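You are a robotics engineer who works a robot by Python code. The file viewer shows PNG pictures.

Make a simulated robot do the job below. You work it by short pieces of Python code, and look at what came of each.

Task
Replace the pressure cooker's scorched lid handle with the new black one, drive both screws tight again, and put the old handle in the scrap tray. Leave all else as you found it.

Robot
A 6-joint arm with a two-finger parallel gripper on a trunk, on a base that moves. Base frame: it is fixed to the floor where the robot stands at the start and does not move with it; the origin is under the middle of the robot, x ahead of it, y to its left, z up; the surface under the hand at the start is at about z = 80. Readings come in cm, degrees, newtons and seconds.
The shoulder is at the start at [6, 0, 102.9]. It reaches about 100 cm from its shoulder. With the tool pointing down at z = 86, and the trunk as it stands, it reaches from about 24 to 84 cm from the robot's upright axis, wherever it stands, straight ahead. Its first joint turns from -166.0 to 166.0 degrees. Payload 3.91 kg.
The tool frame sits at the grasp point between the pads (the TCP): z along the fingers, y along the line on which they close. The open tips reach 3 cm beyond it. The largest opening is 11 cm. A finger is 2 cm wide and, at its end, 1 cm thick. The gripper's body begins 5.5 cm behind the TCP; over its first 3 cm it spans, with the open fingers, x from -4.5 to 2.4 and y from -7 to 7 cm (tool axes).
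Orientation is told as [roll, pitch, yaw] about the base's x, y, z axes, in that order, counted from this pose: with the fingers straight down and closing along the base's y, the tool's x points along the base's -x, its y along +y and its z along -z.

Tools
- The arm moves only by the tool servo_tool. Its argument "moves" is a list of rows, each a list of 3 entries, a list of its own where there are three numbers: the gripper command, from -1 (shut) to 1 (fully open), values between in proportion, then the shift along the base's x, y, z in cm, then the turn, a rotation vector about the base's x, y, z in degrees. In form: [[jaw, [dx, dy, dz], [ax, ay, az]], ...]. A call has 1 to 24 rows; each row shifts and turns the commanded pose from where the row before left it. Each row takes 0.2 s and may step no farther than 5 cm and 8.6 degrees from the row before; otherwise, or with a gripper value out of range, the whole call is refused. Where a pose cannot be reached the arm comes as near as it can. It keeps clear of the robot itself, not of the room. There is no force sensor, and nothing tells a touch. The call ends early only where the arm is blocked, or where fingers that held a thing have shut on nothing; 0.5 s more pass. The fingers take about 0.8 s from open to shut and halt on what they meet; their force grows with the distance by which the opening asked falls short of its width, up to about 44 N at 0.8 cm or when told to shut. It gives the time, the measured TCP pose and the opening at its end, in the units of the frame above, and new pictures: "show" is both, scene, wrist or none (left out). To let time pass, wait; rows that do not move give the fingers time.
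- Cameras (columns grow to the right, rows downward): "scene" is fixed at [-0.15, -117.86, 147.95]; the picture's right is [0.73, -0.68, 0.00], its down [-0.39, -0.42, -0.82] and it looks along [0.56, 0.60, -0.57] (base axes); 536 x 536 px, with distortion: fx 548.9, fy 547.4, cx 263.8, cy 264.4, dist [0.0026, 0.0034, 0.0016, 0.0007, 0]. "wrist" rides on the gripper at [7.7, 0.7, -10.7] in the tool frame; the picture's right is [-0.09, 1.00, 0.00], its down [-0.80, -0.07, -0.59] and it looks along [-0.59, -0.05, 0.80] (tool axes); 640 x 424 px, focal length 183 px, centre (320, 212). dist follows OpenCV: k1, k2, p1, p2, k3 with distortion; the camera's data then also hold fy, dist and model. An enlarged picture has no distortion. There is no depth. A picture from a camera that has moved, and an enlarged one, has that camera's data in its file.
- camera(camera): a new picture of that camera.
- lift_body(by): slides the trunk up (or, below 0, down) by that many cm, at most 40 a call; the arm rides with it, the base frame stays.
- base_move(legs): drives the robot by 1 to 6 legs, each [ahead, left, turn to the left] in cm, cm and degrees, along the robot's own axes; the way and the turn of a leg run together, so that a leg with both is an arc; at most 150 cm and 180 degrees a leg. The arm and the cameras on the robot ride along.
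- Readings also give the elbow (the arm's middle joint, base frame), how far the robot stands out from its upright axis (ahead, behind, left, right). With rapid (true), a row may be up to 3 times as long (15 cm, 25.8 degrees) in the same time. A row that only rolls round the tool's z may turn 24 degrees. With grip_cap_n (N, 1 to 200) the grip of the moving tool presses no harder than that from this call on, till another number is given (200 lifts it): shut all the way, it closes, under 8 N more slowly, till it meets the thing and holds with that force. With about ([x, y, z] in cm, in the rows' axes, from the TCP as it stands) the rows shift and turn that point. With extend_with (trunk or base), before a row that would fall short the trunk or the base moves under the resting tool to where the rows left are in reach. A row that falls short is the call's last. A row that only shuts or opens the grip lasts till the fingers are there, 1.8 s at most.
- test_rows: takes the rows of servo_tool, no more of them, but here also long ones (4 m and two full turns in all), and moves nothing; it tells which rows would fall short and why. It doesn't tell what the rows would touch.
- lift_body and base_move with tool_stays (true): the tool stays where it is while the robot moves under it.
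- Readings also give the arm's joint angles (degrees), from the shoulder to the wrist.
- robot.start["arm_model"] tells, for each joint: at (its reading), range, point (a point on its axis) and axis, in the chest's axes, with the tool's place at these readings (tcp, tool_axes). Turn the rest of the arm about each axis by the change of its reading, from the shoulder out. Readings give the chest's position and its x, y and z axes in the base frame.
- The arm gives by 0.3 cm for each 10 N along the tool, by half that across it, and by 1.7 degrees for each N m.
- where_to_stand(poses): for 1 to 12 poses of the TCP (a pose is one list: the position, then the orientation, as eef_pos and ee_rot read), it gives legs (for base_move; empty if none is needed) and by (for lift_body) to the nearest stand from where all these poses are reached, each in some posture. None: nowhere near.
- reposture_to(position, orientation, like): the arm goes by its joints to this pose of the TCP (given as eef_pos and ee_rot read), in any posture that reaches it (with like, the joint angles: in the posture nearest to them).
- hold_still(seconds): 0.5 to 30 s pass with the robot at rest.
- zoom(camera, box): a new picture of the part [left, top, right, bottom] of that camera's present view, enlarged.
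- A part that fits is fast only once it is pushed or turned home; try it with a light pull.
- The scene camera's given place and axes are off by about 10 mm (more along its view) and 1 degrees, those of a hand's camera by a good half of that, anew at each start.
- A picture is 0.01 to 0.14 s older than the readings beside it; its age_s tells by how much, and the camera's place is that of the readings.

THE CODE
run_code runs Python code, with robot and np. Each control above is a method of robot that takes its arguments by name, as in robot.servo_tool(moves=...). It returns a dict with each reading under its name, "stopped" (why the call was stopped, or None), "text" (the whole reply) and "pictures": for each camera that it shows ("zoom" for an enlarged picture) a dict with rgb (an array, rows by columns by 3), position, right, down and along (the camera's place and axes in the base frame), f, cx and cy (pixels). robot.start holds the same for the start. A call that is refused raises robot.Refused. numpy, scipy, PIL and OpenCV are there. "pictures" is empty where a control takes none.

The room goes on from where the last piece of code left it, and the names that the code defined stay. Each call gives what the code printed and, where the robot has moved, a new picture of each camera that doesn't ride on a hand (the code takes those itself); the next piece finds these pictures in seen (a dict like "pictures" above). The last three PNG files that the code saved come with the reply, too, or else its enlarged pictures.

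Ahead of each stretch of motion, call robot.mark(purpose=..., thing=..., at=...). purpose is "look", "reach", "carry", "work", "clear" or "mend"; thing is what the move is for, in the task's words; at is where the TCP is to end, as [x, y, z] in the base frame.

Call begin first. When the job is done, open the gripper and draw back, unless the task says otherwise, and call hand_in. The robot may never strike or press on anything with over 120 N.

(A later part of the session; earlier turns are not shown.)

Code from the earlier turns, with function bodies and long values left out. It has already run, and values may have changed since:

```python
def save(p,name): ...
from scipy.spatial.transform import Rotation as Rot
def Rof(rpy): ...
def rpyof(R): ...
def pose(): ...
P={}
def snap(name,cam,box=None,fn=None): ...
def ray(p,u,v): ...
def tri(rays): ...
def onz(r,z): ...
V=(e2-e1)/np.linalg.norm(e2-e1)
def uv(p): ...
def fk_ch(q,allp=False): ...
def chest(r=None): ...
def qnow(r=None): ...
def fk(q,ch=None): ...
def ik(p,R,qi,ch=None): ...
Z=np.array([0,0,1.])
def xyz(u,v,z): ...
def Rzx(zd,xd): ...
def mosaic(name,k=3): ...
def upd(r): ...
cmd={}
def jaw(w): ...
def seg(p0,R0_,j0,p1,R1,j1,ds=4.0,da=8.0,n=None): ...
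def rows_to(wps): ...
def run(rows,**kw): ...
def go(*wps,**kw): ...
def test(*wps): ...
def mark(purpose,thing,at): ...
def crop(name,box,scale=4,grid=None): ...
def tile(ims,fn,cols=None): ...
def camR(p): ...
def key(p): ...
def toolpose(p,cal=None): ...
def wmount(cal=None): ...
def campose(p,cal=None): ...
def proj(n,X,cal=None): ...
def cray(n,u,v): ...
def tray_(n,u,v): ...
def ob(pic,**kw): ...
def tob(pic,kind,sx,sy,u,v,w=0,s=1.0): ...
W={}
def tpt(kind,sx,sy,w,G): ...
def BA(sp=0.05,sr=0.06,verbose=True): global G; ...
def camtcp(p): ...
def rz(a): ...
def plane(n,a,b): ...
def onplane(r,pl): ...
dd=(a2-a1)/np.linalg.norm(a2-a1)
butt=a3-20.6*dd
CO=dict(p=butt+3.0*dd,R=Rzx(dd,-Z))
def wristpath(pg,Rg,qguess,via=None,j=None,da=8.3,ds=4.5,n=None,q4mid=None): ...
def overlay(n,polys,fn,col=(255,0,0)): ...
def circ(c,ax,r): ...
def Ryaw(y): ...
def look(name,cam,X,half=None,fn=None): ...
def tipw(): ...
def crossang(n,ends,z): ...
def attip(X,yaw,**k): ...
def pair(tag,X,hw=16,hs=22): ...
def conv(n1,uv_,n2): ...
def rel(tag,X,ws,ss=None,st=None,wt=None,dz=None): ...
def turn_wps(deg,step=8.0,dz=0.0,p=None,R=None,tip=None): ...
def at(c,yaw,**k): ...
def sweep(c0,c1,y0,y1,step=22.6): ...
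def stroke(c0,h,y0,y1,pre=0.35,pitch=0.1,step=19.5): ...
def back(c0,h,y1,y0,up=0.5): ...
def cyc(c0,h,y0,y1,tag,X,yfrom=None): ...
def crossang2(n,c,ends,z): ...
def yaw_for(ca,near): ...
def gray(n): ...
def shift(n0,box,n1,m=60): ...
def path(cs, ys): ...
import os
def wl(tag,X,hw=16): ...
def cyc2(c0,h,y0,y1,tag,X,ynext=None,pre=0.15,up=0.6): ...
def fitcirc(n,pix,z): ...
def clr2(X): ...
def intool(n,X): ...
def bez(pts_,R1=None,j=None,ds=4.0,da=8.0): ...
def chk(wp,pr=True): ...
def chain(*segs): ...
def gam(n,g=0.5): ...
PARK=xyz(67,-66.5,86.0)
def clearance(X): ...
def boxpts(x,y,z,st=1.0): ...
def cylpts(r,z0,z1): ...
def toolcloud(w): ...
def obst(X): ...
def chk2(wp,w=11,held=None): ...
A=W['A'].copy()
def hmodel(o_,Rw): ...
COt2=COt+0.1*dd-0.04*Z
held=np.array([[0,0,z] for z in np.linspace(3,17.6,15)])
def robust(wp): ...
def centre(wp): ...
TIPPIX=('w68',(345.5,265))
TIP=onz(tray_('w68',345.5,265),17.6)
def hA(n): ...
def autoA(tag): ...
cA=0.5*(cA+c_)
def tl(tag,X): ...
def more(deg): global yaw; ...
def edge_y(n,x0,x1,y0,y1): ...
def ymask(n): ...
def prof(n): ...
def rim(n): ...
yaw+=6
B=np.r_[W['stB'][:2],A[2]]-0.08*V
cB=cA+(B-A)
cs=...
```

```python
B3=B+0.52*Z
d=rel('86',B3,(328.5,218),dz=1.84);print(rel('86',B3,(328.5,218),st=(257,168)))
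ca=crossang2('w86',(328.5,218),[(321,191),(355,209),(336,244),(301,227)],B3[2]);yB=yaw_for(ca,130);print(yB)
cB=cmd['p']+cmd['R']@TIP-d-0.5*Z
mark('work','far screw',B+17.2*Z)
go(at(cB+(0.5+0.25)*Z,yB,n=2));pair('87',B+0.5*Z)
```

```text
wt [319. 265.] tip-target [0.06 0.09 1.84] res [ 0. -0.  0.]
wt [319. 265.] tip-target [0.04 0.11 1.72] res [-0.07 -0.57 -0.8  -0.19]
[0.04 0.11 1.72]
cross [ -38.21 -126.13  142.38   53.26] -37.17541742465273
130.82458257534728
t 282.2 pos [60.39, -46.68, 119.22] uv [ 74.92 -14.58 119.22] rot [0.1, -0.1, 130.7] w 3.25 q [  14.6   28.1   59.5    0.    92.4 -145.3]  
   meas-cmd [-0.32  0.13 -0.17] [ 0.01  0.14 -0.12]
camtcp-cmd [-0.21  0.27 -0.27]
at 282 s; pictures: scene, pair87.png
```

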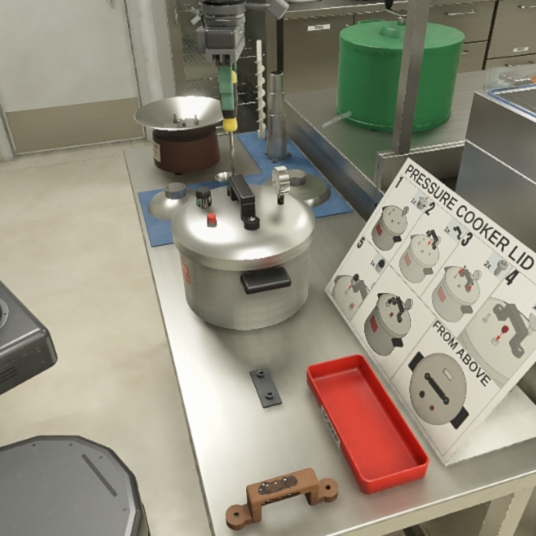

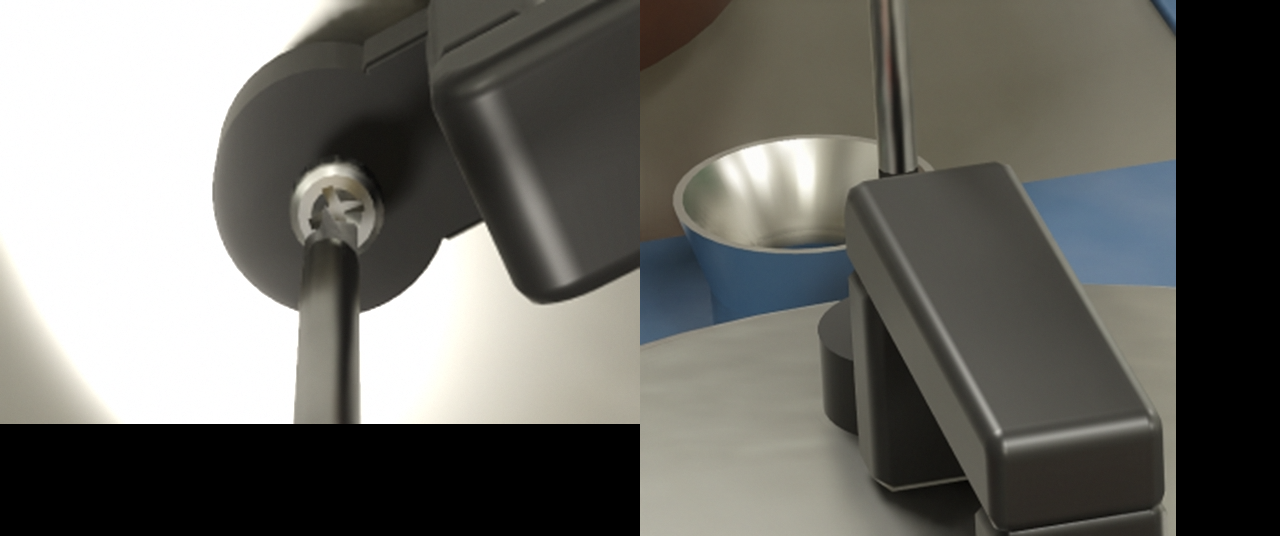

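```python
d=rel('87',B3,(337,213),dz=0.22);cB=cB-0.6*np.r_[d[:2],0]
def collar(tag): look('c'+tag,'scene',B+10.3*Z,22);os.remove('c'+tag+'.png');return 'c'+tag
wp,hB=stroke(cB,0.5,yB,-181,pre=0.25,step=17)
go(*wp,rapid=True);ims=[wl('88a',B),collar('88a')]
go(*back(cB,hB,-181,91,up=0.5),rapid=True);ims+=[wl('88b',B),collar('88b')];tile(ims,'a.png',2)
```

```text
wt [332.3 225.3] tip-target [-0.    0.09  0.22] res [ 0. -0.  0.]
t 287.0 pos [60.44, -46.72, 118.55] uv [ 74.99 -14.59 118.55] rot [0.0, 0.0, 179.1] w 3.25 q [ 14.6  28.2  60.4   0.   91.3 166.4]  
   meas-cmd [-0.29  0.08  0.14] [-0.  -0.   0.1]
t 290.6 pos [60.38, -46.83, 119.4] uv [ 74.98 -14.72 119.4 ] rot [0.1, 0.1, 90.8] w 3.25 q [  14.7   28.    59.3   -0.1   92.7 -105.5]  
   meas-cmd [-0.28  0.05 -0.16] [-0.1  0.1 -0.2]
at 291 s; pictures: scene, a.png
```

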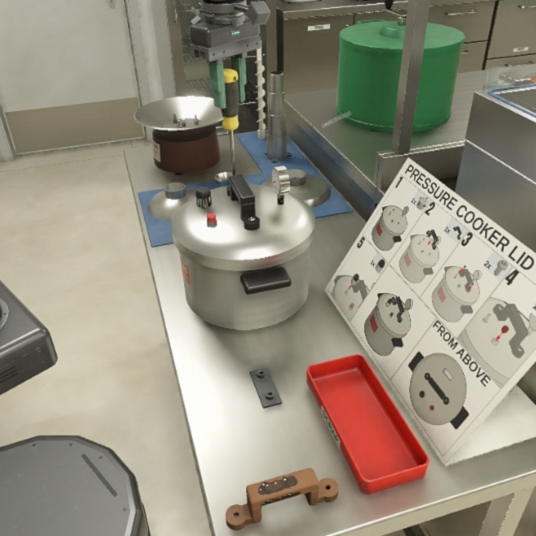

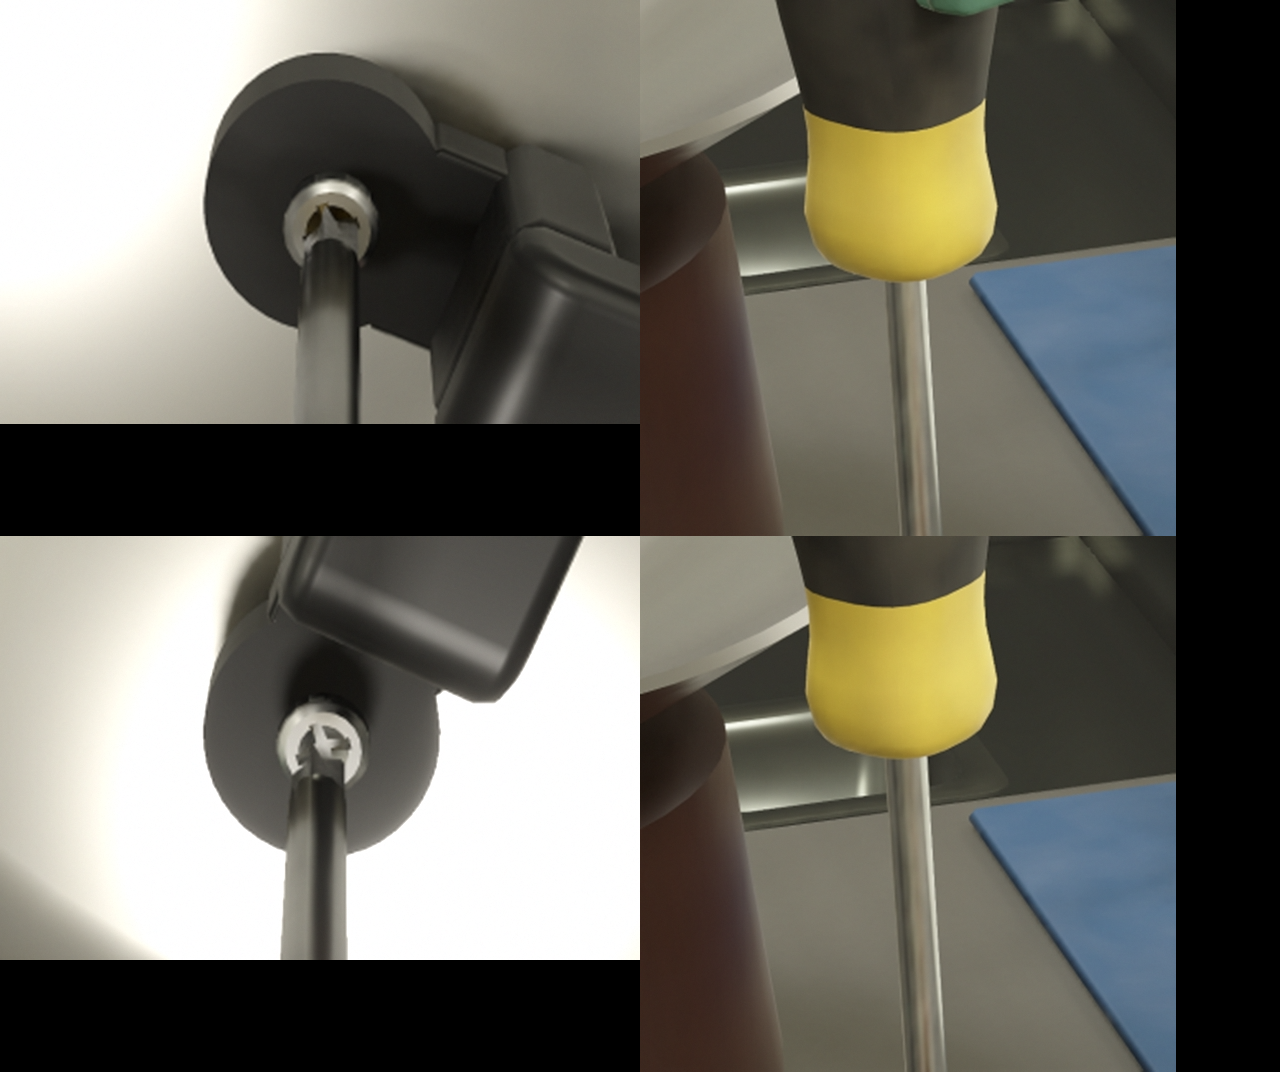

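```python
def cy(n): return shift('c88a',(170,100,350,290),n,90)
print(cy('c88b'),proj('c88a',B+10.3*Z)-proj('c88a',B+11.3*Z))
ims=[];prev='88'
def autoB(tag):
    dz=(cy('c'+tag+'a')[1]-cy('c'+tag+'b')[1])/69-0.4
    ws=np.array([323,212.])+shift('w88b',(275,160,372,212),'w'+tag+'b',60)[:2]
    return rel(tag+'b',B+hB*Z,ws,dz=dz)
def cycB(nt):
    global cB,hB,prev
    d=autoB(prev)
    if np.hypot(d[0],d[1])>0.25:return False
    cB=0.5*(cB+cmd['p']+cmd['R']@TIP-d-hB*Z)
    wp,hB=stroke(cB,hB,91,-181,pre=0.28,step=20)
    go(*wp,rapid=True);ims.append(wl(nt+'a',B));collar(nt+'a');print('collar',cy('c'+nt+'a'))
    if abs(Rot.from_matrix(pose()[1]@cmd['R'].T).as_rotvec(degrees=True)[2])>0.6:print('torque');return False
    go(*back(cB,hB,-181,91,up=0.5),rapid=True);ims.append(wl(nt+'b',B));collar(nt+'b');prev=nt;return True
for nt in('89','90','91'):
    if not cycB(nt):break
tile(ims,'a.png',2)
```

```text
[ -0.33 -61.66   0.94] [ 4.   65.69]
wt [319.  225.3] tip-target [0.04 0.01 0.49] res [-0.  0.  0.]
t 294.6 pos [60.36, -46.76, 118.43] uv [ 74.93 -14.66 118.43] rot [-0.2, 0.3, 179.4] w 3.25 q [ 14.9  28.1  60.6   0.3  91.1 166. ]  
   meas-cmd [-0.35  0.05  0.13] [ 0.2 -0.3  0.4]
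collar [0.88 7.24 0.98]
t 298.1 pos [60.38, -46.78, 119.23] uv [ 74.96 -14.67 119.23] rot [0.0, -0.1, 91.3] w 3.25 q [  14.8   28.    59.3    0.1   92.5 -106. ]  
   meas-cmd [-0.26  0.1  -0.25] [0.1 0.  0.3]
wt [319.  225.3] tip-target [0.08 0.02 0.49] res [-0. -0.  0.]
t 301.9 pos [60.34, -46.66, 118.41] uv [ 74.87 -14.58 118.41] rot [-0.1, 0.2, 179.4] w 3.25 q [ 14.8  28.1  60.8   0.2  90.9 166. ]  
   meas-cmd [-0.33  0.16  0.17] [ 0.1 -0.2  0.4]
collar [-0.34 11.94  0.97]
t 305.4 pos [60.33, -46.98, 119.15] uv [ 75.   -14.87 119.15] rot [-0.2, 0.1, 91.3] w 3.25 q [  14.8   27.9   59.8    0.    92.  -106. ]  
   meas-cmd [-0.27 -0.09 -0.27] [-0.1 -0.2  0.3]
wt [319.  198.8] tip-target [ 0.06 -0.02  0.37] res [0. 0. 0.]
t 309.3 pos [60.2, -46.73, 118.28] uv [ 74.78 -14.71 118.28] rot [-0.2, 0.4, 179.1] w 3.25 q [ 14.9  27.9  61.1   0.3  90.5 166.2]  
   meas-cmd [-0.44  0.08  0.05] [ 0.19 -0.4   0.1 ]
collar [-2.06 17.78  0.97]
t 312.7 pos [60.31, -46.75, 119.08] uv [ 74.88 -14.68 119.08] rot [0.0, 0.1, 91.3] w 3.25 q [  14.8   27.9   59.8   -0.1   92.3 -105.8]  
   meas-cmd [-0.26  0.13 -0.33] [-0.1 -0.   0.3]
at 313 s; pictures: scene, a.png
```

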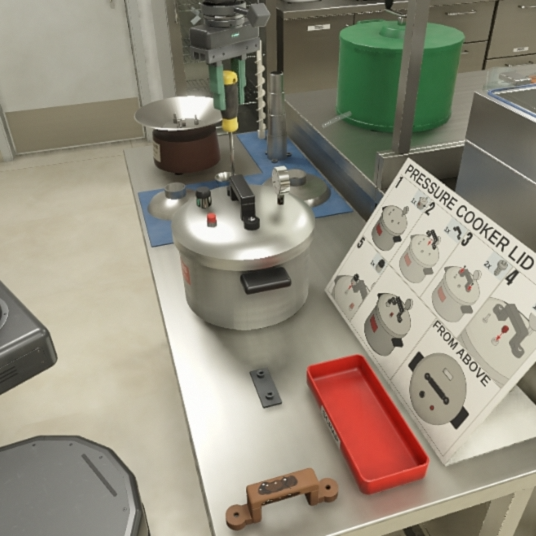

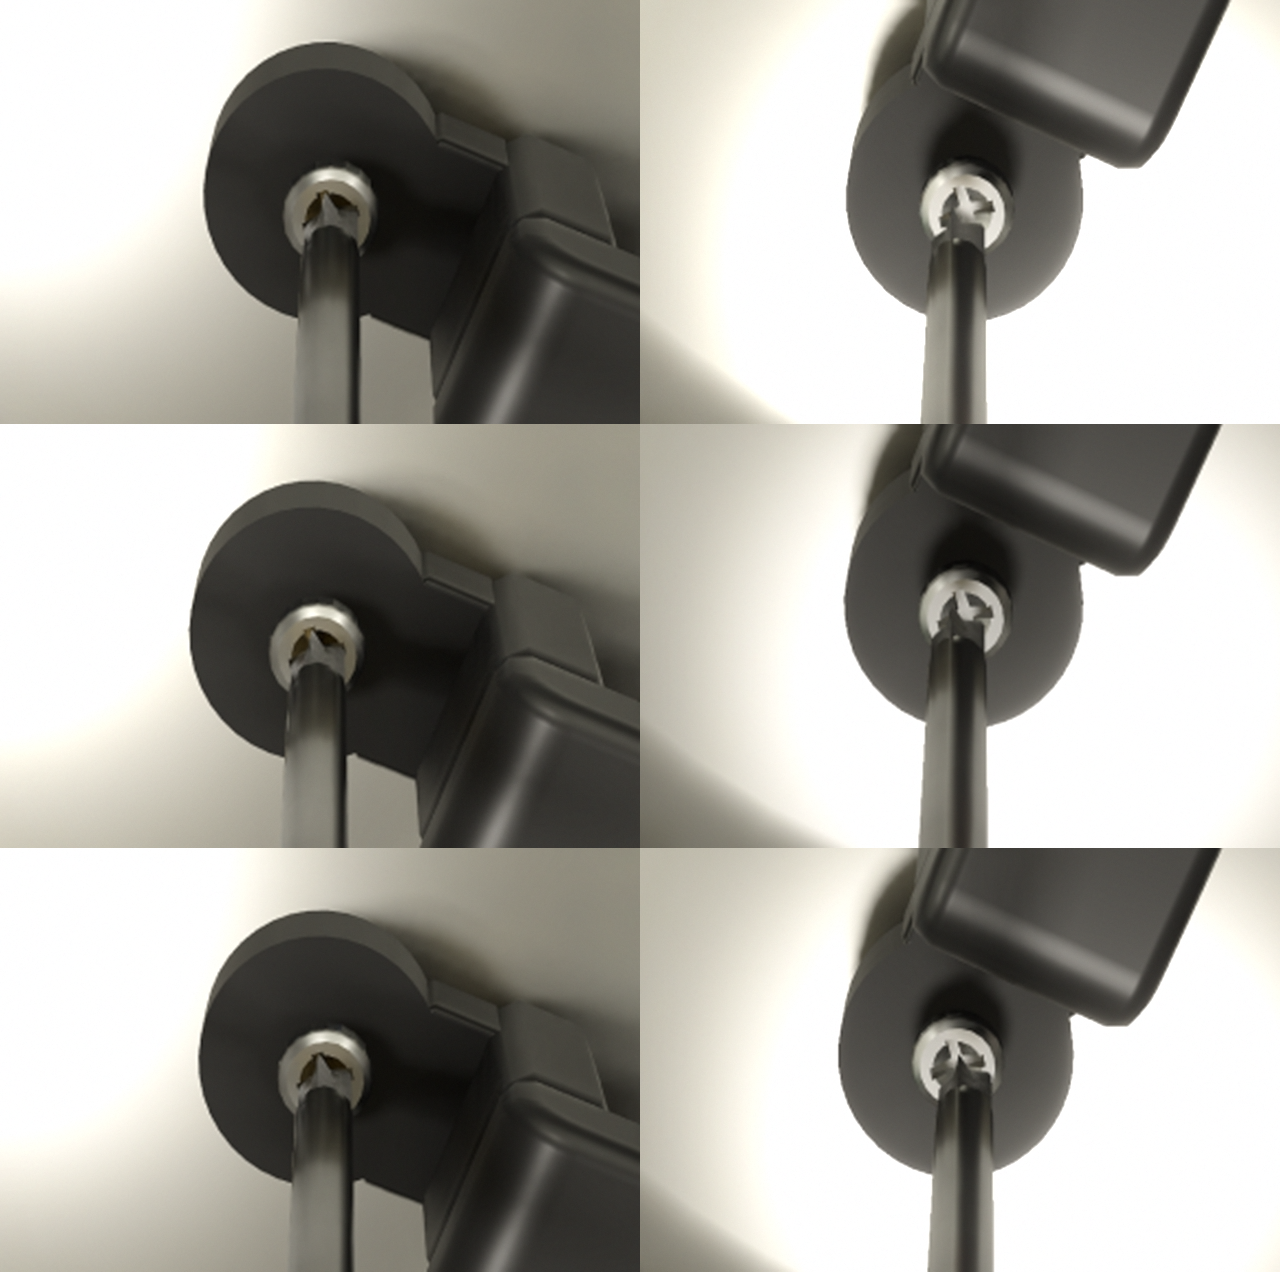

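```python
ims=[]
for nt in('92','93'):
    if not cycB(nt):break
tile(ims,'a.png',2)
```

```text
wt [325.59 225.11] tip-target [-0.1  -0.01  0.43] res [ 0. -0.  0.]
t 316.4 pos [60.35, -46.66, 118.25] uv [ 74.88 -14.58 118.25] rot [0.0, 0.3, 179.4] w 3.25 q [ 14.7  28.1  61.1   0.1  90.5 166.1]  
   meas-cmd [-0.34  0.14  0.06] [-0.  -0.3  0.4]
collar [-0.09 21.41  0.97]
t 320.0 pos [60.21, -46.83, 118.82] uv [ 74.83 -14.79 118.82] rot [0.2, 0.1, 91.1] w 3.27 q [  14.8   28.1   59.9   -0.2   92.1 -105.6]  
   meas-cmd [-0.41  0.05 -0.55] [-0.1  0.2  0.1]
wt [345.5 212. ] tip-target [-0.1  -0.02  0.31] res [ 0. -0.  0.]
t 324.1 pos [60.38, -46.67, 118.22] uv [ 74.91 -14.57 118.22] rot [0.0, 0.4, 179.2] w 3.27 q [ 14.8  28.   61.2   0.2  90.4 166. ]  
   meas-cmd [-0.36  0.12  0.01] [-0.01 -0.4   0.2 ]
collar [-0.93 27.48  0.97]
t 327.5 pos [60.24, -46.76, 118.89] uv [ 74.83 -14.72 118.89] rot [0.2, 0.1, 91.0] w 3.27 q [  14.7   28.    60.    -0.3   92.  -105.6]  
   meas-cmd [-0.43  0.11 -0.5 ] [-0.1  0.2 -0. ]
at 327 s; pictures: scene, a.png
```

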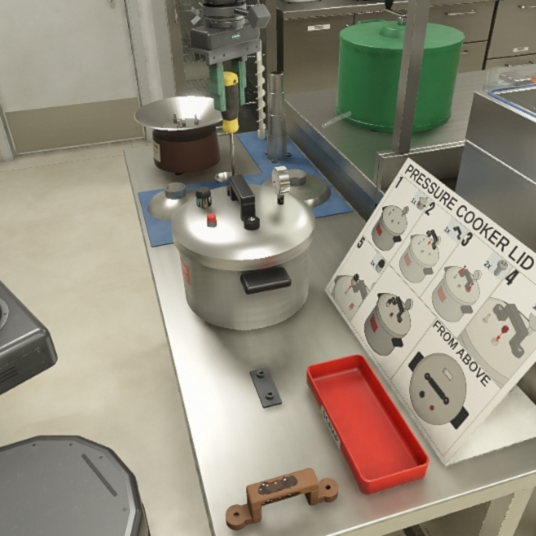

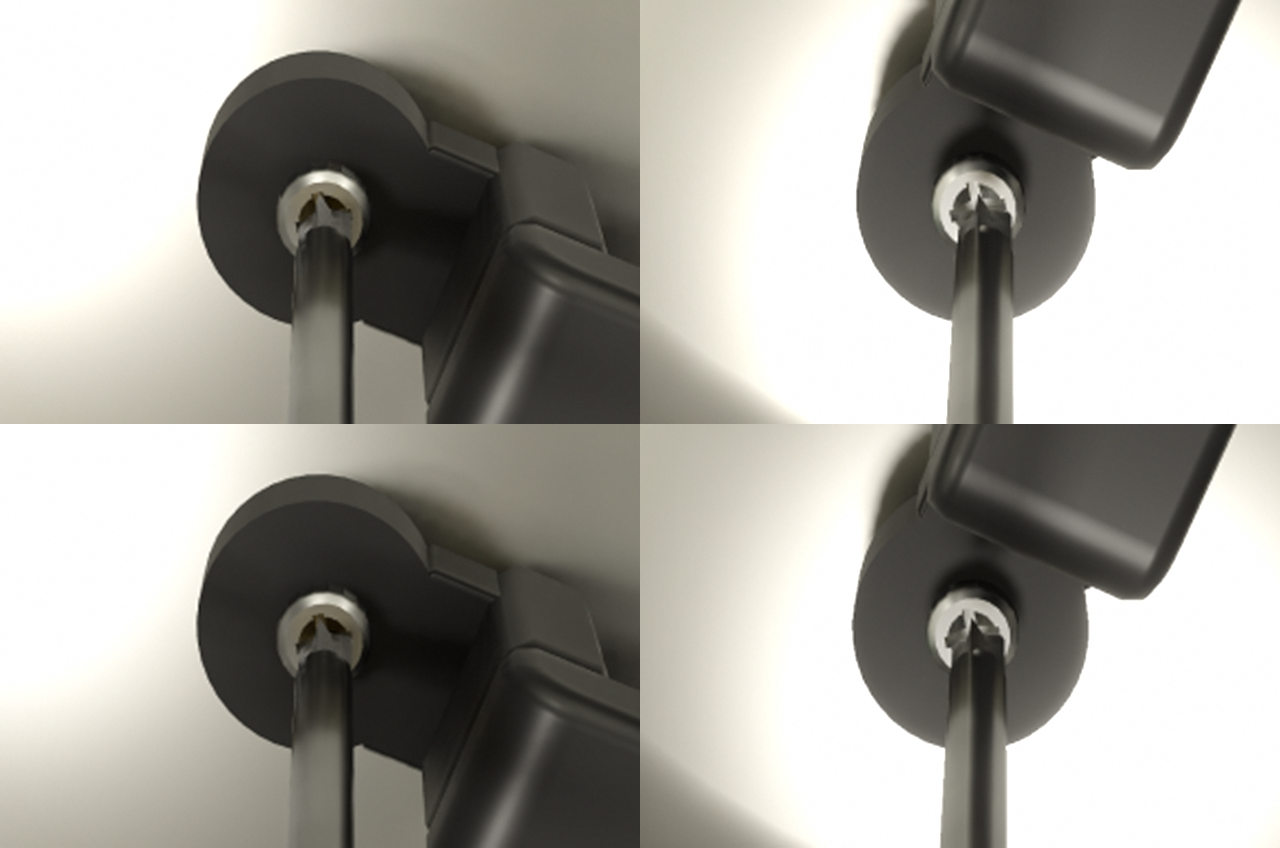

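```python
d=autoB(prev);cB=0.5*(cB+cmd['p']+cmd['R']@TIP-d-hB*Z)
wp,hB=stroke(cB,hB,91,-74,pre=0.55,step=14)
go(*wp,rapid=True);yaw=-74
def tlB(tag):
    wl(tag,B);R=camtcp(P['w'+tag])[1];print(tag,'yaw lag',Rot.from_matrix(R@cmd['R'].T).as_rotvec(degrees=True),'j1+j6+yaw',qnow()[0]+qnow()[5]+yaw)
    c=conv(*TIPPIX,'w'+tag).astype(int);return [crop('w'+tag,(c[0]-70,c[1]-70,c[0]+70,c[1]+50),4)]
ims=tlB('94');tile(ims,'a.png')
```

```text
wt [338.59 212.01] tip-target [-0.08 -0.08  0.39] res [ 0. -0.  0.]
t 331.1 pos [60.3, -46.64, 118.1] uv [ 74.82 -14.58 118.1 ] rot [0.2, 0.0, -73.1] w 3.27 q [14.6 28.  61.3  0.  90.5 58.7]  
   meas-cmd [-0.38  0.04  0.15] [ 0.06 -0.19  0.9 ]
94 yaw lag [-0.09 -0.2   0.81] j1+j6+yaw -0.7000000000000028
at 331 s; pictures: scene, a.png
```

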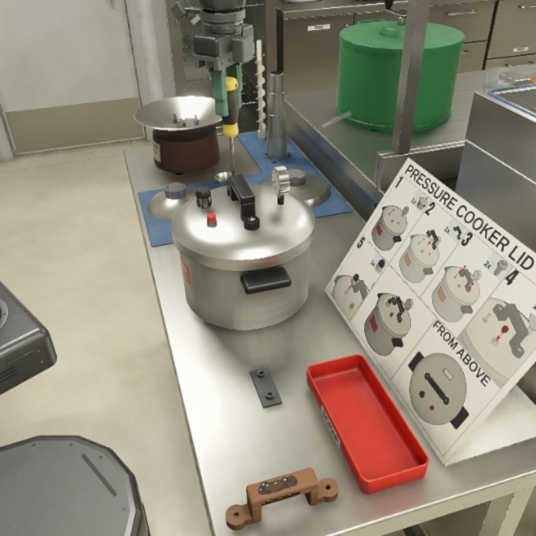

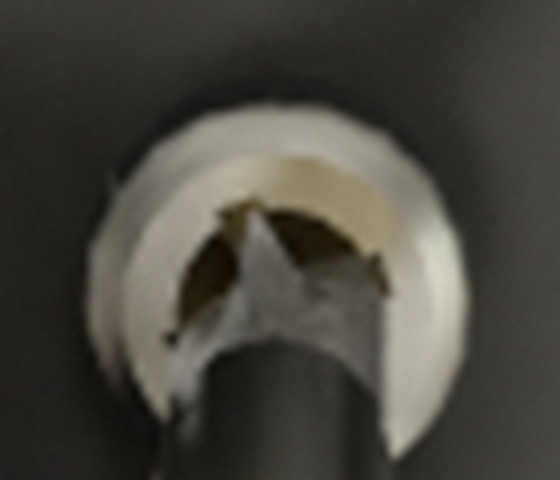

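```python
more(22);ims+=tlB('95');tile(ims,'a.png')
```

```text
t 332.1 pos [60.29, -46.62, 118.1] uv [ 74.81 -14.57 118.1 ] rot [0.5, 0.0, -94.6] w 3.27 q [14.5 27.9 61.5  0.  90.2 80.2]  
   meas-cmd [-0.42  0.06  0.16] [-0.05 -0.5   1.4 ]
95 yaw lag [-0.12 -0.31  1.41] j1+j6+yaw -1.2999999999999972
at 332 s; pictures: scene, a.png
```

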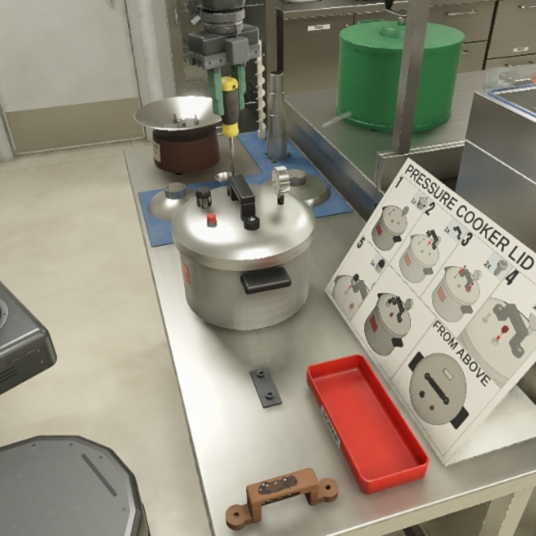

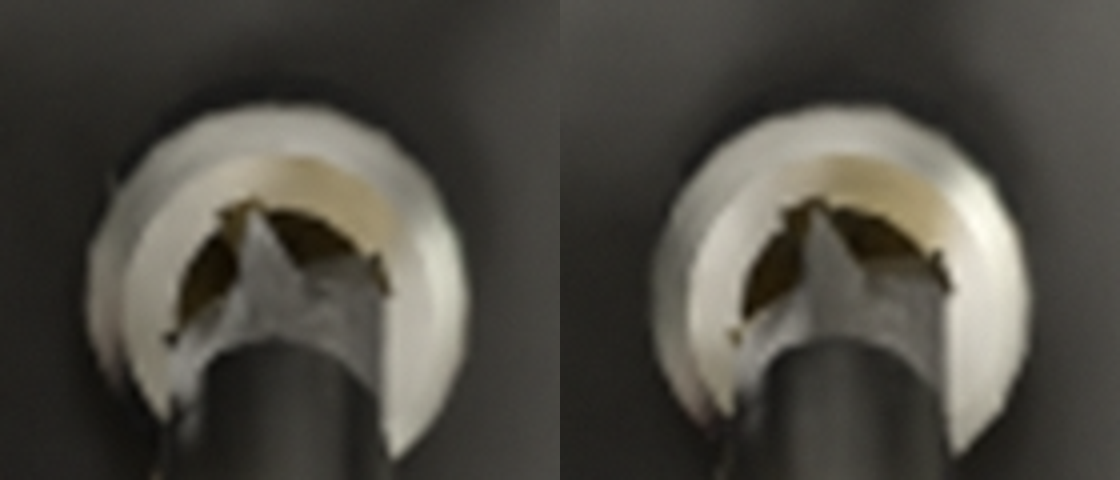

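```python
mark('clear','far screw',B+19*Z)
c=cmd['p']+cmd['R']@TIP
go(at(c+0.3*Z,yaw+5,n=2),dict(n=1),at(c+1.15*Z,yaw+5,n=3));yaw+=5
pair('96',B+0.5*Z);print(shift('s87',(330,400,500,500),'s96',20))
```

```text
t 333.7 pos [60.31, -46.6, 118.6] uv [ 74.82 -14.54 118.6 ] rot [0.0, 0.3, -90.5] w 3.27 q [14.7 28.  60.5  0.3 91.5 76. ]  
   meas-cmd [-0.39  0.08 -0.49] [ 0.3 -0.   0.5]
camtcp-cmd [-0.28  0.16 -0.5 ]
[0.05 0.1  1.  ]
at 334 s; pictures: scene, pair96.png
```

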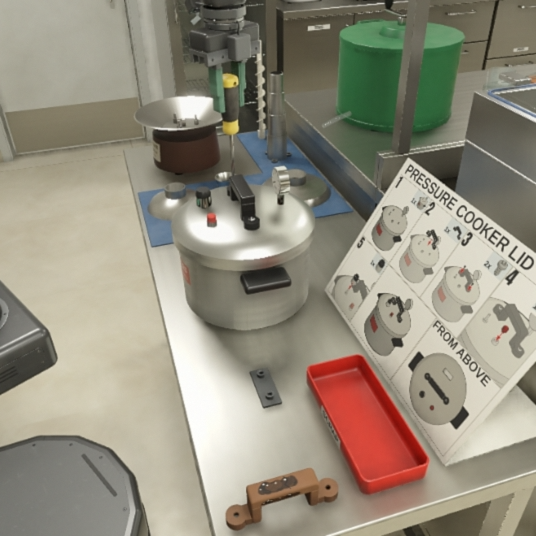

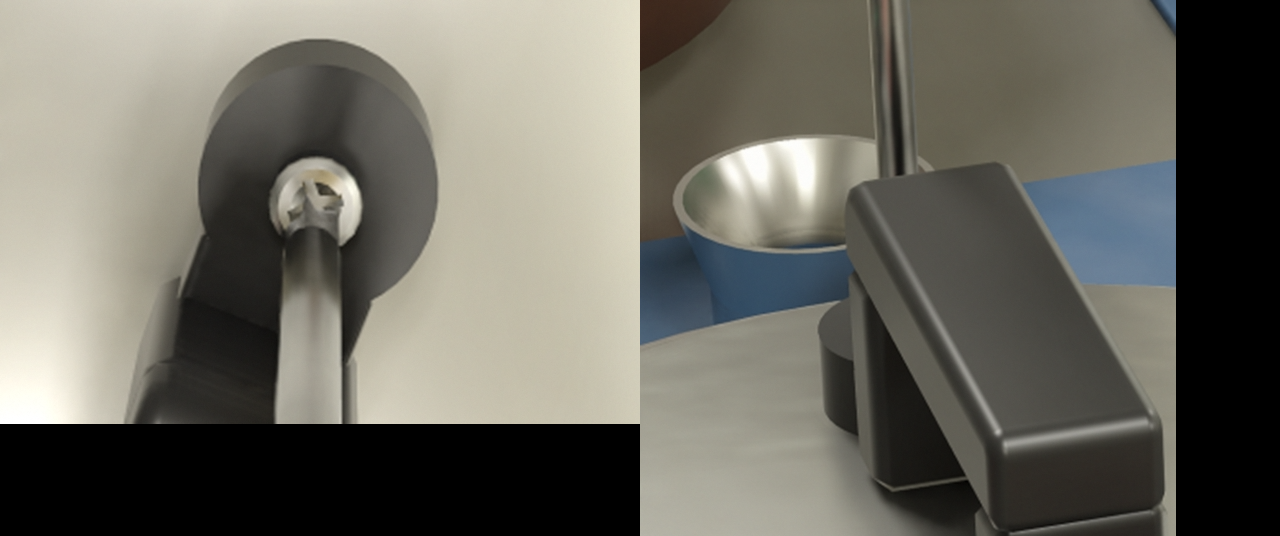

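```python
cmd['p']=cmd['p']+np.array([-0.33,0.1,-0.42])
wp=chain(dict(p=cmd['p']+6.0*Z,n=2),lambda:wristpath(COt2+1.5*Z,CO['R'],[68,75,117,-15,-99,-3],via=xyz(55,-40,125),da=9.6))
chk2(wp,w=3.3,held=held)
wp=centre(wp)
if wp:
    mark('carry','screwdriver',COt2)
    go(wp[0]);wl('97B',B);look('w97h','wrist',(A+B)/2,40);tile(['w97B','w20'],'a.png')
    go(*wp[1:],rapid=True)
    p=snap('w98','wrist',[200,100,440,260]);os.remove('w98.png');print(camtcp(p)[0]-cmd['p']);snap('s98','scene',[130,345,325,535])
```

```text
[ 74.86 -14.49 124.67] [ 15.  28.  51.   0. 101.  76.]  tool gauge 17.3 arm gauge 36.4 held handle 3.7
[ 72.51 -17.58 124.55] [17. 20. 63. -1. 89. 72.]  tool gauge 17.3 arm gauge 36.9 held handle 3.2
[ 70.37 -20.53 124.12] [20. 13. 73. -2. 77. 67.]  tool handle 17.2 arm handle 37.0 held handle 3.4
[ 68.39 -23.41 123.37] [23.  7. 82. -3. 65. 62.]  tool handle 16.8 arm valves 36.4 held handle 3.6
[ 66.52 -26.31 122.26] [26.  2. 92. -4. 52. 57.]  tool handle 16.4 arm valves 35.4 held handle 4.3
[ 64.74 -29.26 120.71] [ 30.  -1. 100.  -5.  39.  52.]  tool handle 16.3 arm valves 34.2 held handle 6.9
[ 63.06 -32.35 118.59] [ 35.  -3. 109.  -6.  24.  46.]  tool handle 16.0 arm valves 32.9 held pot 9.1
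[ 61.6  -35.34 115.98] [ 40.  -2. 116.  -7.   9.  40.]  tool handle 16.0 arm pot 30.9 held pot 10.0
[ 60.45 -38.11 113.  ] [ 45.   1. 122.  -8.  -5.  34.]  tool pot 15.2 arm pot 28.6 held pot 11.0
[ 59.57 -40.65 109.74] [ 50.   8. 126.  -9. -19.  29.]  tool pot 13.6 arm pot 26.5 held pot 11.6
[ 58.94 -42.95 106.25] [ 54.  15. 129. -10. -32.  23.]  tool pot 12.8 arm pot 24.9 held pot 12.0
[ 58.54 -45.04 102.59] [ 58.  25. 130. -11. -44.  18.]  tool pot 12.4 arm pot 23.6 held pot 12.7
[ 58.32 -46.94  98.81] [ 61.  35. 130. -12. -56.  14.]  tool pot 12.2 arm pot 22.9 held table 13.1
[ 58.28 -48.65  94.95] [ 64.  45. 129. -13. -67.   9.]  tool table 11.5 arm pot 22.6 held table 9.9
[ 58.37 -50.21  91.02] [ 66.  55. 126. -14. -78.   5.]  tool table 8.8 arm table 19.6 held table 6.9
[ 58.59 -51.64  87.04] [ 68.  65. 122. -15. -88.   1.]  tool table 5.4 arm table 16.2 held table 4.3
[ 58.92 -52.93  83.02] [ 69.  75. 116. -15. -98.  -3.]  tool table 1.5 arm table 13.7 held table 2.0
[-0.1 -0.   0.1  0.2  0.3]
t 335.0 pos [60.47, -46.59, 124.64] uv [ 74.95 -14.46 124.64] rot [0.0, 0.3, -90.5] w 3.27 q [ 14.7  27.9  51.2   0.3 100.9  76.1]  
   meas-cmd [ 0.09 -0.02 -0.03] [ 0.3 -0.   0.5]
t 339.5 pos [28.89, -73.89, 82.89] uv [ 59.   -53.04  82.89] rot [-7.5, -86.5, -45.7] w 3.27 q [ 68.4  75.1 116.6 -15.1 -97.9  -3.5]  
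   meas-cmd [ 0.03 -0.13 -0.13] [-0.1   0.5   0.15]
[ 0.36 -0.08 -0.03]
at 340 s; pictures: scene, w97h.png, a.png, s98.png
```

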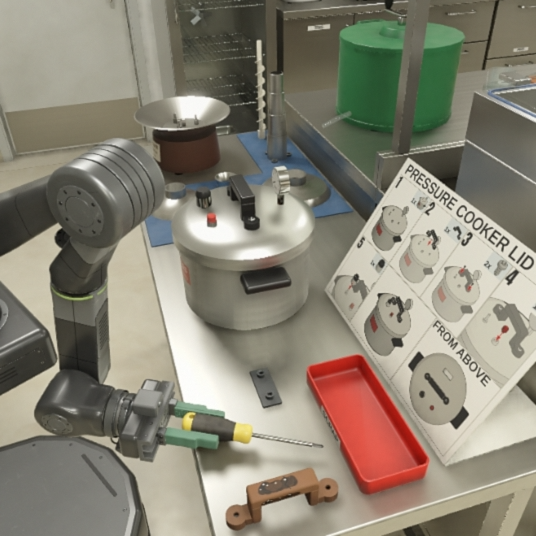

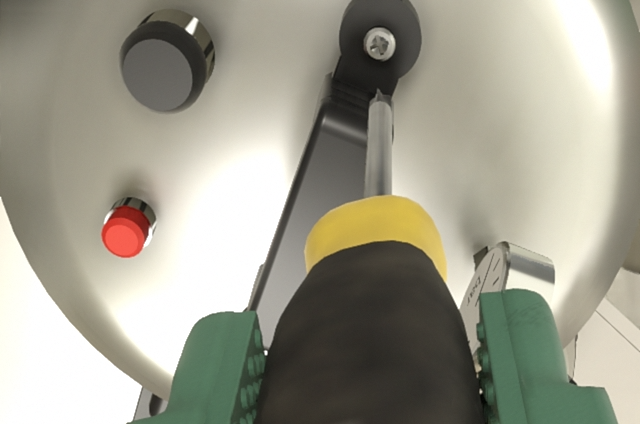

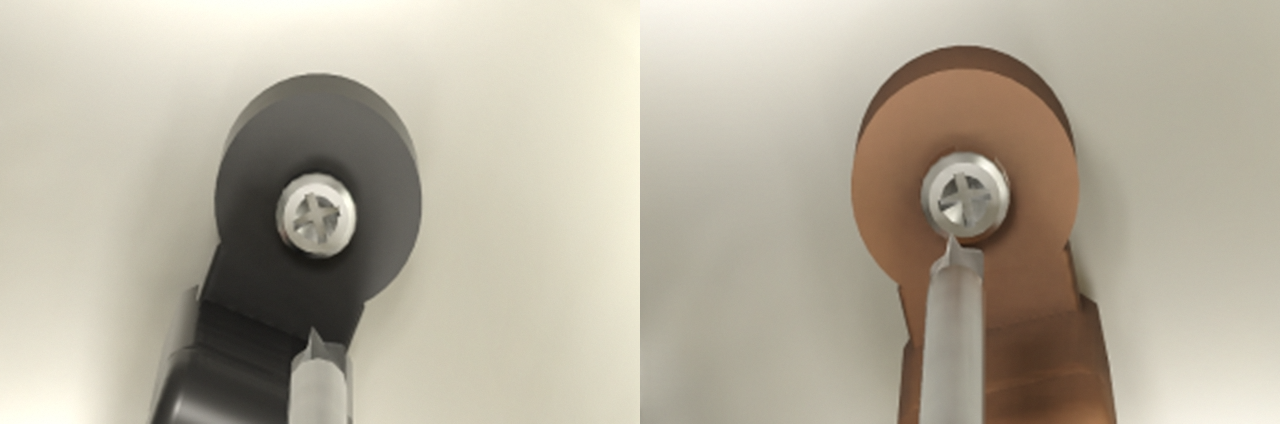

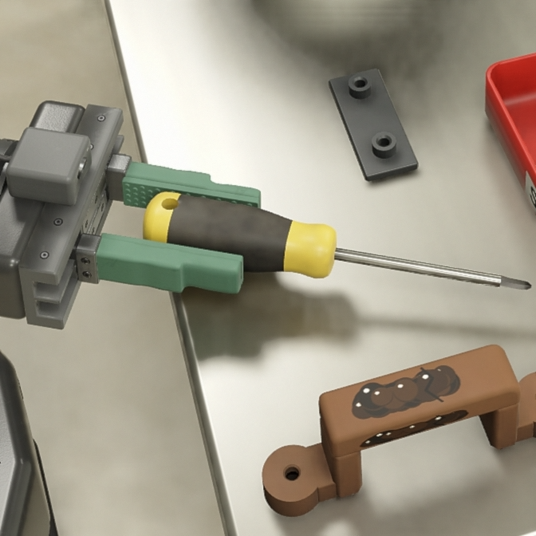

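```python
pD=cmd['p']-1.42*Z-0.2*dd
go(dict(p=pD,n=2))
mark('clear','screwdriver',pD+3.5*Z)
go(dict(j=jaw(5.2)),dict(p=pD+3.5*Z,n=2))
PKc=xyz(uv(W['PK1'])[0]+6.3,-66.48,86.1)
wp=wristpath(PKc+4*Z,Ryaw(-26.7),[68,57,57,0,66,-41],via=xyz(61,-57,93),j=jaw(4.8))
chk2(wp,w=5.2);wp=centre(wp)
if wp:
    mark('reach','old handle',PKc)
    go(*wp);pair('99',PARK-4*Z,hw=110,hs=75)
```

```text
t 341.0 pos [28.76, -73.72, 81.55] uv [ 58.81 -52.94  81.55] rot [-7.7, -86.4, -45.6] w 3.27 q [ 68.7  77.5 115.6 -15.5 -99.3  -4. ]  
   meas-cmd [ 0.02 -0.12 -0.07] [-0.04  0.57  0.05]
t 342.4 pos [28.56, -73.74, 84.86] uv [ 58.64 -53.05  84.86] rot [-6.2, -86.4, -46.9] w 5.13 q [ 69.   72.  118.6 -15.7 -96.6  -3.3]  
   meas-cmd [-0.18 -0.14 -0.26] [0.03 0.51 0.25]
[ 59.09 -53.48  86.2 ] [ 69.  65. 119. -14. -85.  -5.]  tool table 4.4 arm table 15.3 
[ 59.51 -54.22  87.25] [ 68.  59. 119. -13. -72.  -8.]  tool table 4.9 arm table 16.4 
[ 60.   -55.08  88.21] [ 68.  54. 118. -12. -58. -12.]  tool table 5.3 arm table 17.6 
[ 60.57 -56.06  89.06] [ 67.  49. 115. -10. -44. -15.]  tool table 5.7 arm table 19.0 
[ 61.21 -57.14  89.76] [ 66.  45. 111.  -9. -30. -18.]  tool table 6.1 arm table 20.4 
[ 61.92 -58.31  90.3 ] [ 66.  43. 106.  -8. -16. -22.]  tool table 6.4 arm pot 21.8 
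[ 62.67 -59.54  90.65] [ 66.  43. 100.  -6.  -1. -25.]  tool table 6.6 arm pot 22.2 
[ 63.45 -60.83  90.84] [ 66.  43.  93.  -5.  13. -28.]  tool table 6.8 arm pot 22.6 
[ 64.28 -62.16  90.87] [ 66.  45.  85.  -4.  26. -32.]  tool table 6.9 arm pot 23.6 
[ 65.13 -63.54  90.76] [ 66.  49.  77.  -3.  39. -35.]  tool table 7.0 arm pot 25.0 
[ 66.03 -64.97  90.5 ] [ 67.  53.  67.  -1.  53. -38.]  tool table 7.1 arm pot 26.1 
[ 66.98 -66.48  90.1 ] [ 68.  58.  56.  -0.  66. -41.]  tool table 7.1 arm pot 26.3 
[-0.5 -0.4 -0.3 -0.2 -0.1 -0.   0.1  0.2  0.3  0.4  0.5  0.6  0.7  0.8  0.9  1. ]
t 345.3 pos [30.04, -89.5, 90.19] uv [ 67.04 -66.47  90.19] rot [0.1, 0.1, -26.1] w 4.74 q [ 67.9  57.5  56.8   0.1  65.7 -41.6]  
   meas-cmd [ 0.06 -0.02  0.09] [0.13 0.05 0.6 ]
camtcp-cmd [ 0.1  -0.02 -0.03]
at 345 s; pictures: scene, pair99.png
```

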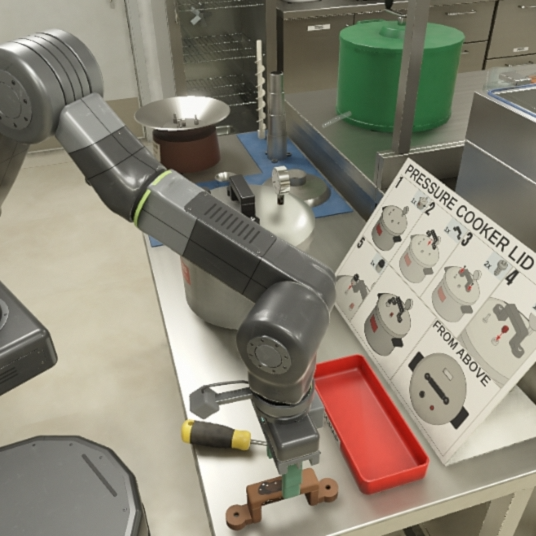

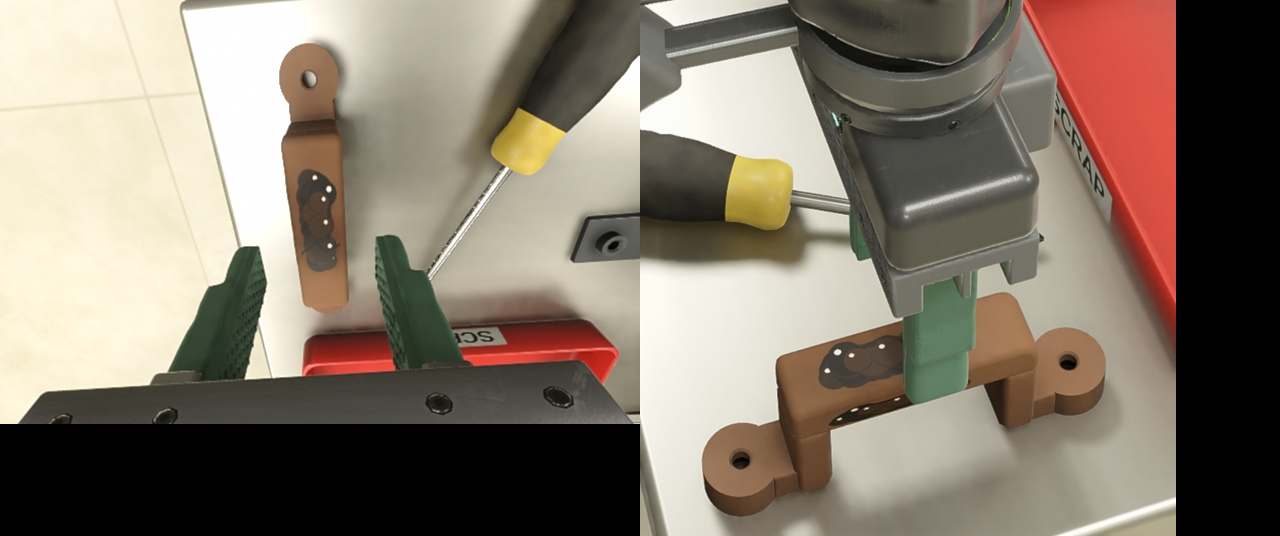

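```python
T=[tri([cray('m22',*a),cray('m1',*b)]) for a,b in(((1486,74),(850,531)),((1874,16),(598,472)),((1760,223),(585,357)),((1421,263),(871,424)))]
for t in T:print(uv(t[0]),t[1])
TC=np.mean([t[0] for t in T],0);print(uv(TC))
go(dict(p=PKc,n=2),dict(j=-1),grip_cap_n=30)
pT=np.r_[TC[:2],86.4]
if abs(uv(TC)[0]-82.5)<1 and abs(uv(TC)[1]+57.5)<1.5 and TC[2]<83.6:
    mark('carry','old handle',pT)
    wp=chain(dict(p=PKc+4.3*Z,n=1),lambda:bez([PKc+6.2*Z,pT+6*Z,pT+4*Z],R1=-90,da=10),dict(p=pT+0.35*Z,n=2))
    go(*wp,rapid=True);pair('100',pT-4*Z,hw=110,hs=85)
```

```text
[ 86.94 -47.4   83.17] [0.13, 0.13]
[ 87.05 -68.6   82.91] [0.04, 0.04]
[ 77.63 -67.86  84.04] [0.02, 0.02]
[ 77.51 -47.21  82.88] [0.26, 0.26]
[ 82.28 -57.77  83.25]
t 347.8 pos [30.02, -89.53, 86.16] uv [ 67.04 -66.5   86.16] rot [0.2, 0.2, -26.2] w 2.51 q [ 67.9  60.8  57.5   0.1  62.  -41.6]  
   meas-cmd [ 0.04 -0.05  0.06] [0.27 0.09 0.5 ]
t 351.0 pos [47.59, -88.72, 86.77] uv [ 82.37 -57.89  86.77] rot [0.1, 0.3, -116.3] w 2.51 q [54.6 68.2 40.1  0.4 71.7 61.7]  
   meas-cmd [ 0.03 -0.15  0.02] [ 0.22 -0.22  0.4 ]
camtcp-cmd [ 0.1  -0.14 -0.05]
at 351 s; pictures: scene, pair100.png
```

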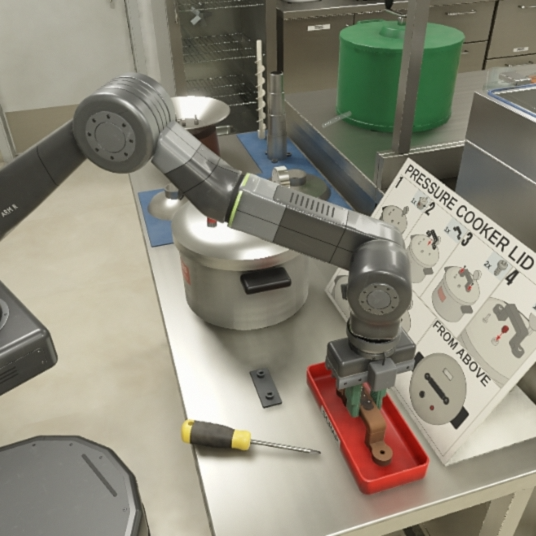

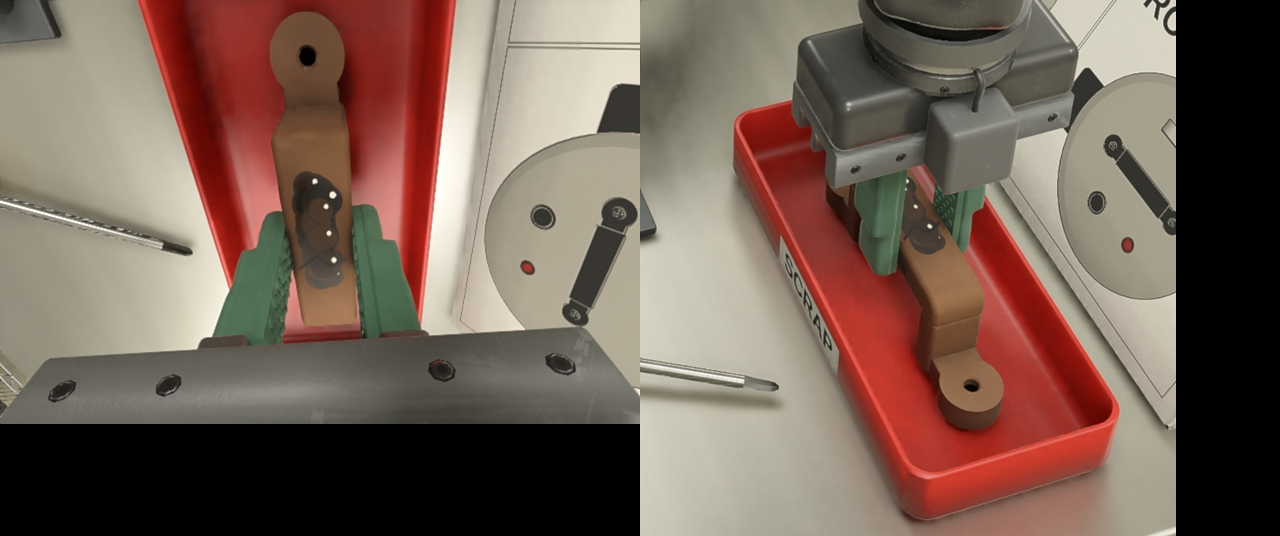

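```python
pT2=cmd['p']-0.43*Z
go(dict(p=pT2,n=2))
mark('clear','old handle',pT2+4*Z)
go(dict(j=jaw(4.4)),dict(p=pT2+4*Z,n=1))
snap('s101d','scene',[180,370,330,520]);os.remove('s101d.png');s1=shift('s4',(440,270,505,305),'s101d',25);s2=shift('s4',(150,195,270,295),'s101d',25);print(s1,s2)
dcol=onz(cray('s4',248+s2[0],254+s2[1]),81.1)-onz(cray('s4',248,254),81.1);print(uv(dcol))
gp=np.r_[(butt+4.7*dd+dcol)[:2],83.65];ddh=np.r_[dd[:2],0]
mark('reach','screwdriver',gp)
wp=chain(lambda:bez([xyz(70,-55.5,92.5),gp+9*Z,gp+4.5*Z],R1=Rzx(-Z,-ddh),j=jaw(5.4)),dict(p=gp+2*Z,n=1))
go(*wp);snap('w102','wrist',[200,100,440,260]);snap('s102','scene',[290,340,450,500])
```

```text
t 351.7 pos [47.49, -88.61, 86.54] uv [ 82.23 -57.83  86.54] rot [0.1, 0.2, -116.2] w 2.51 q [54.6 68.3 40.4  0.2 71.2 61.8]  
   meas-cmd [-0.07 -0.04  0.22] [ 0.13 -0.18  0.5 ]
t 353.0 pos [47.68, -88.34, 90.31] uv [ 82.28 -57.51  90.31] rot [0.1, 0.2, -116.2] w 4.42 q [54.4 65.4 39.9  0.2 74.6 62. ]  
   meas-cmd [ 0.12  0.23 -0.01] [ 0.13 -0.18  0.5 ]
[4.11 1.01 0.99] [4.1  0.27 1.  ]
[ 0.15 -0.06  0.  ]
t 355.3 pos [29.93, -75.31, 85.75] uv [ 60.57 -53.84  85.75] rot [0.2, -0.2, -52.6] w 5.4 q [61.9 48.3 86.6  0.2 45.  -9.2]  
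   meas-cmd [ 0.02 -0.14  0.1 ] [-0.04 -0.28  0.74]
at 355 s; pictures: scene, w102.png, s102.png
```

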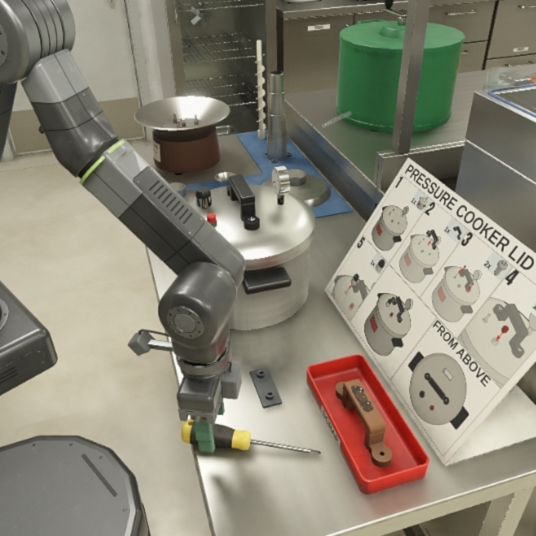

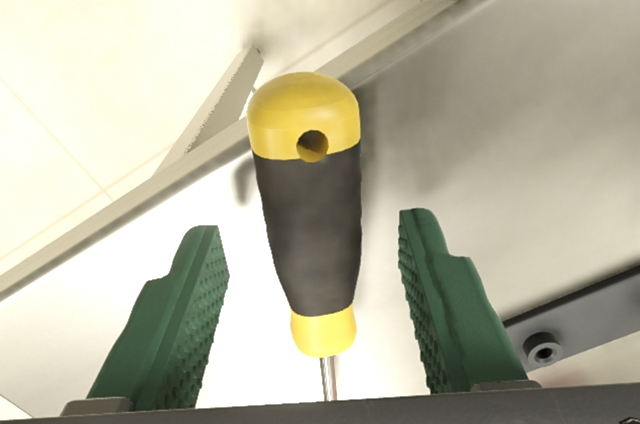

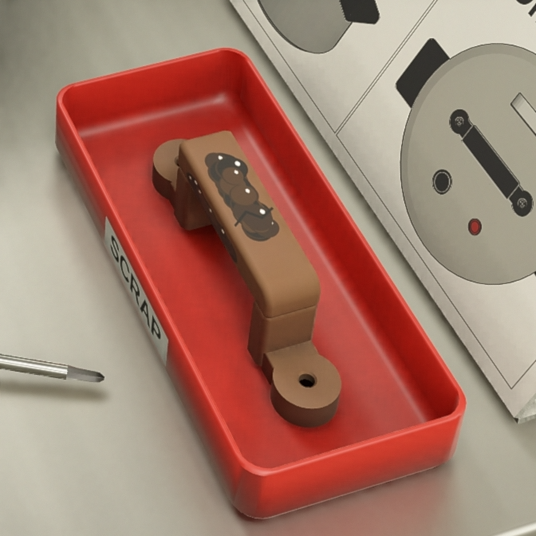

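```python
go(dict(p=gp,n=1),dict(j=-1),grip_cap_n=25)
pE=xyz(62.1,-53.7,83.65);RE=rz(-64)@cmd['R']
mark('carry','screwdriver',pE)
go(dict(p=gp+1.3*Z),dict(p=pE+1.3*Z,R=RE,da=8.3),dict(p=pE-0.03*Z,ds=0.7))
pF=xyz(58,-53,102)
mark('clear','screwdriver',pF)
go(dict(j=jaw(5.2)),dict(p=pE+4.5*Z,n=1),dict(p=pF,j=1.0))
snap('f1','scene',[205,160,295,250]);snap('f2','scene',[130,330,450,536]);p=mosaic('mF',2);save(p,'mF.png')
```

```text
t 357.2 pos [30.06, -75.23, 83.9] uv [ 60.65 -53.71  83.9 ] rot [0.3, 0.3, -52.7] w 3.28 q [61.8 50.6 86.5  0.2 43.2 -9.1]  
   meas-cmd [ 0.15 -0.06  0.25] [ 0.42 -0.06  0.64]
t 359.7 pos [31.22, -76.02, 83.52] uv [ 62.04 -53.89  83.52] rot [0.2, 0.1, -116.8] w 3.28 q [61.1 51.4 84.5  0.5 43.9 55.6]  
   meas-cmd [-0.14 -0.15 -0.1 ] [-0.   -0.22  0.54]
t 362.6 pos [28.26, -73.41, 102.09] uv [ 58.22 -52.89 102.09] rot [-0.1, 0.3, -116.9] w 11.0 q [62.6 31.1 83.8  0.2 65.3 54.3]  
   meas-cmd [ 0.25 -0.    0.09] [ 0.31 -0.05  0.44]
at 363 s; pictures: scene, f1.png, f2.png, mF.png
```

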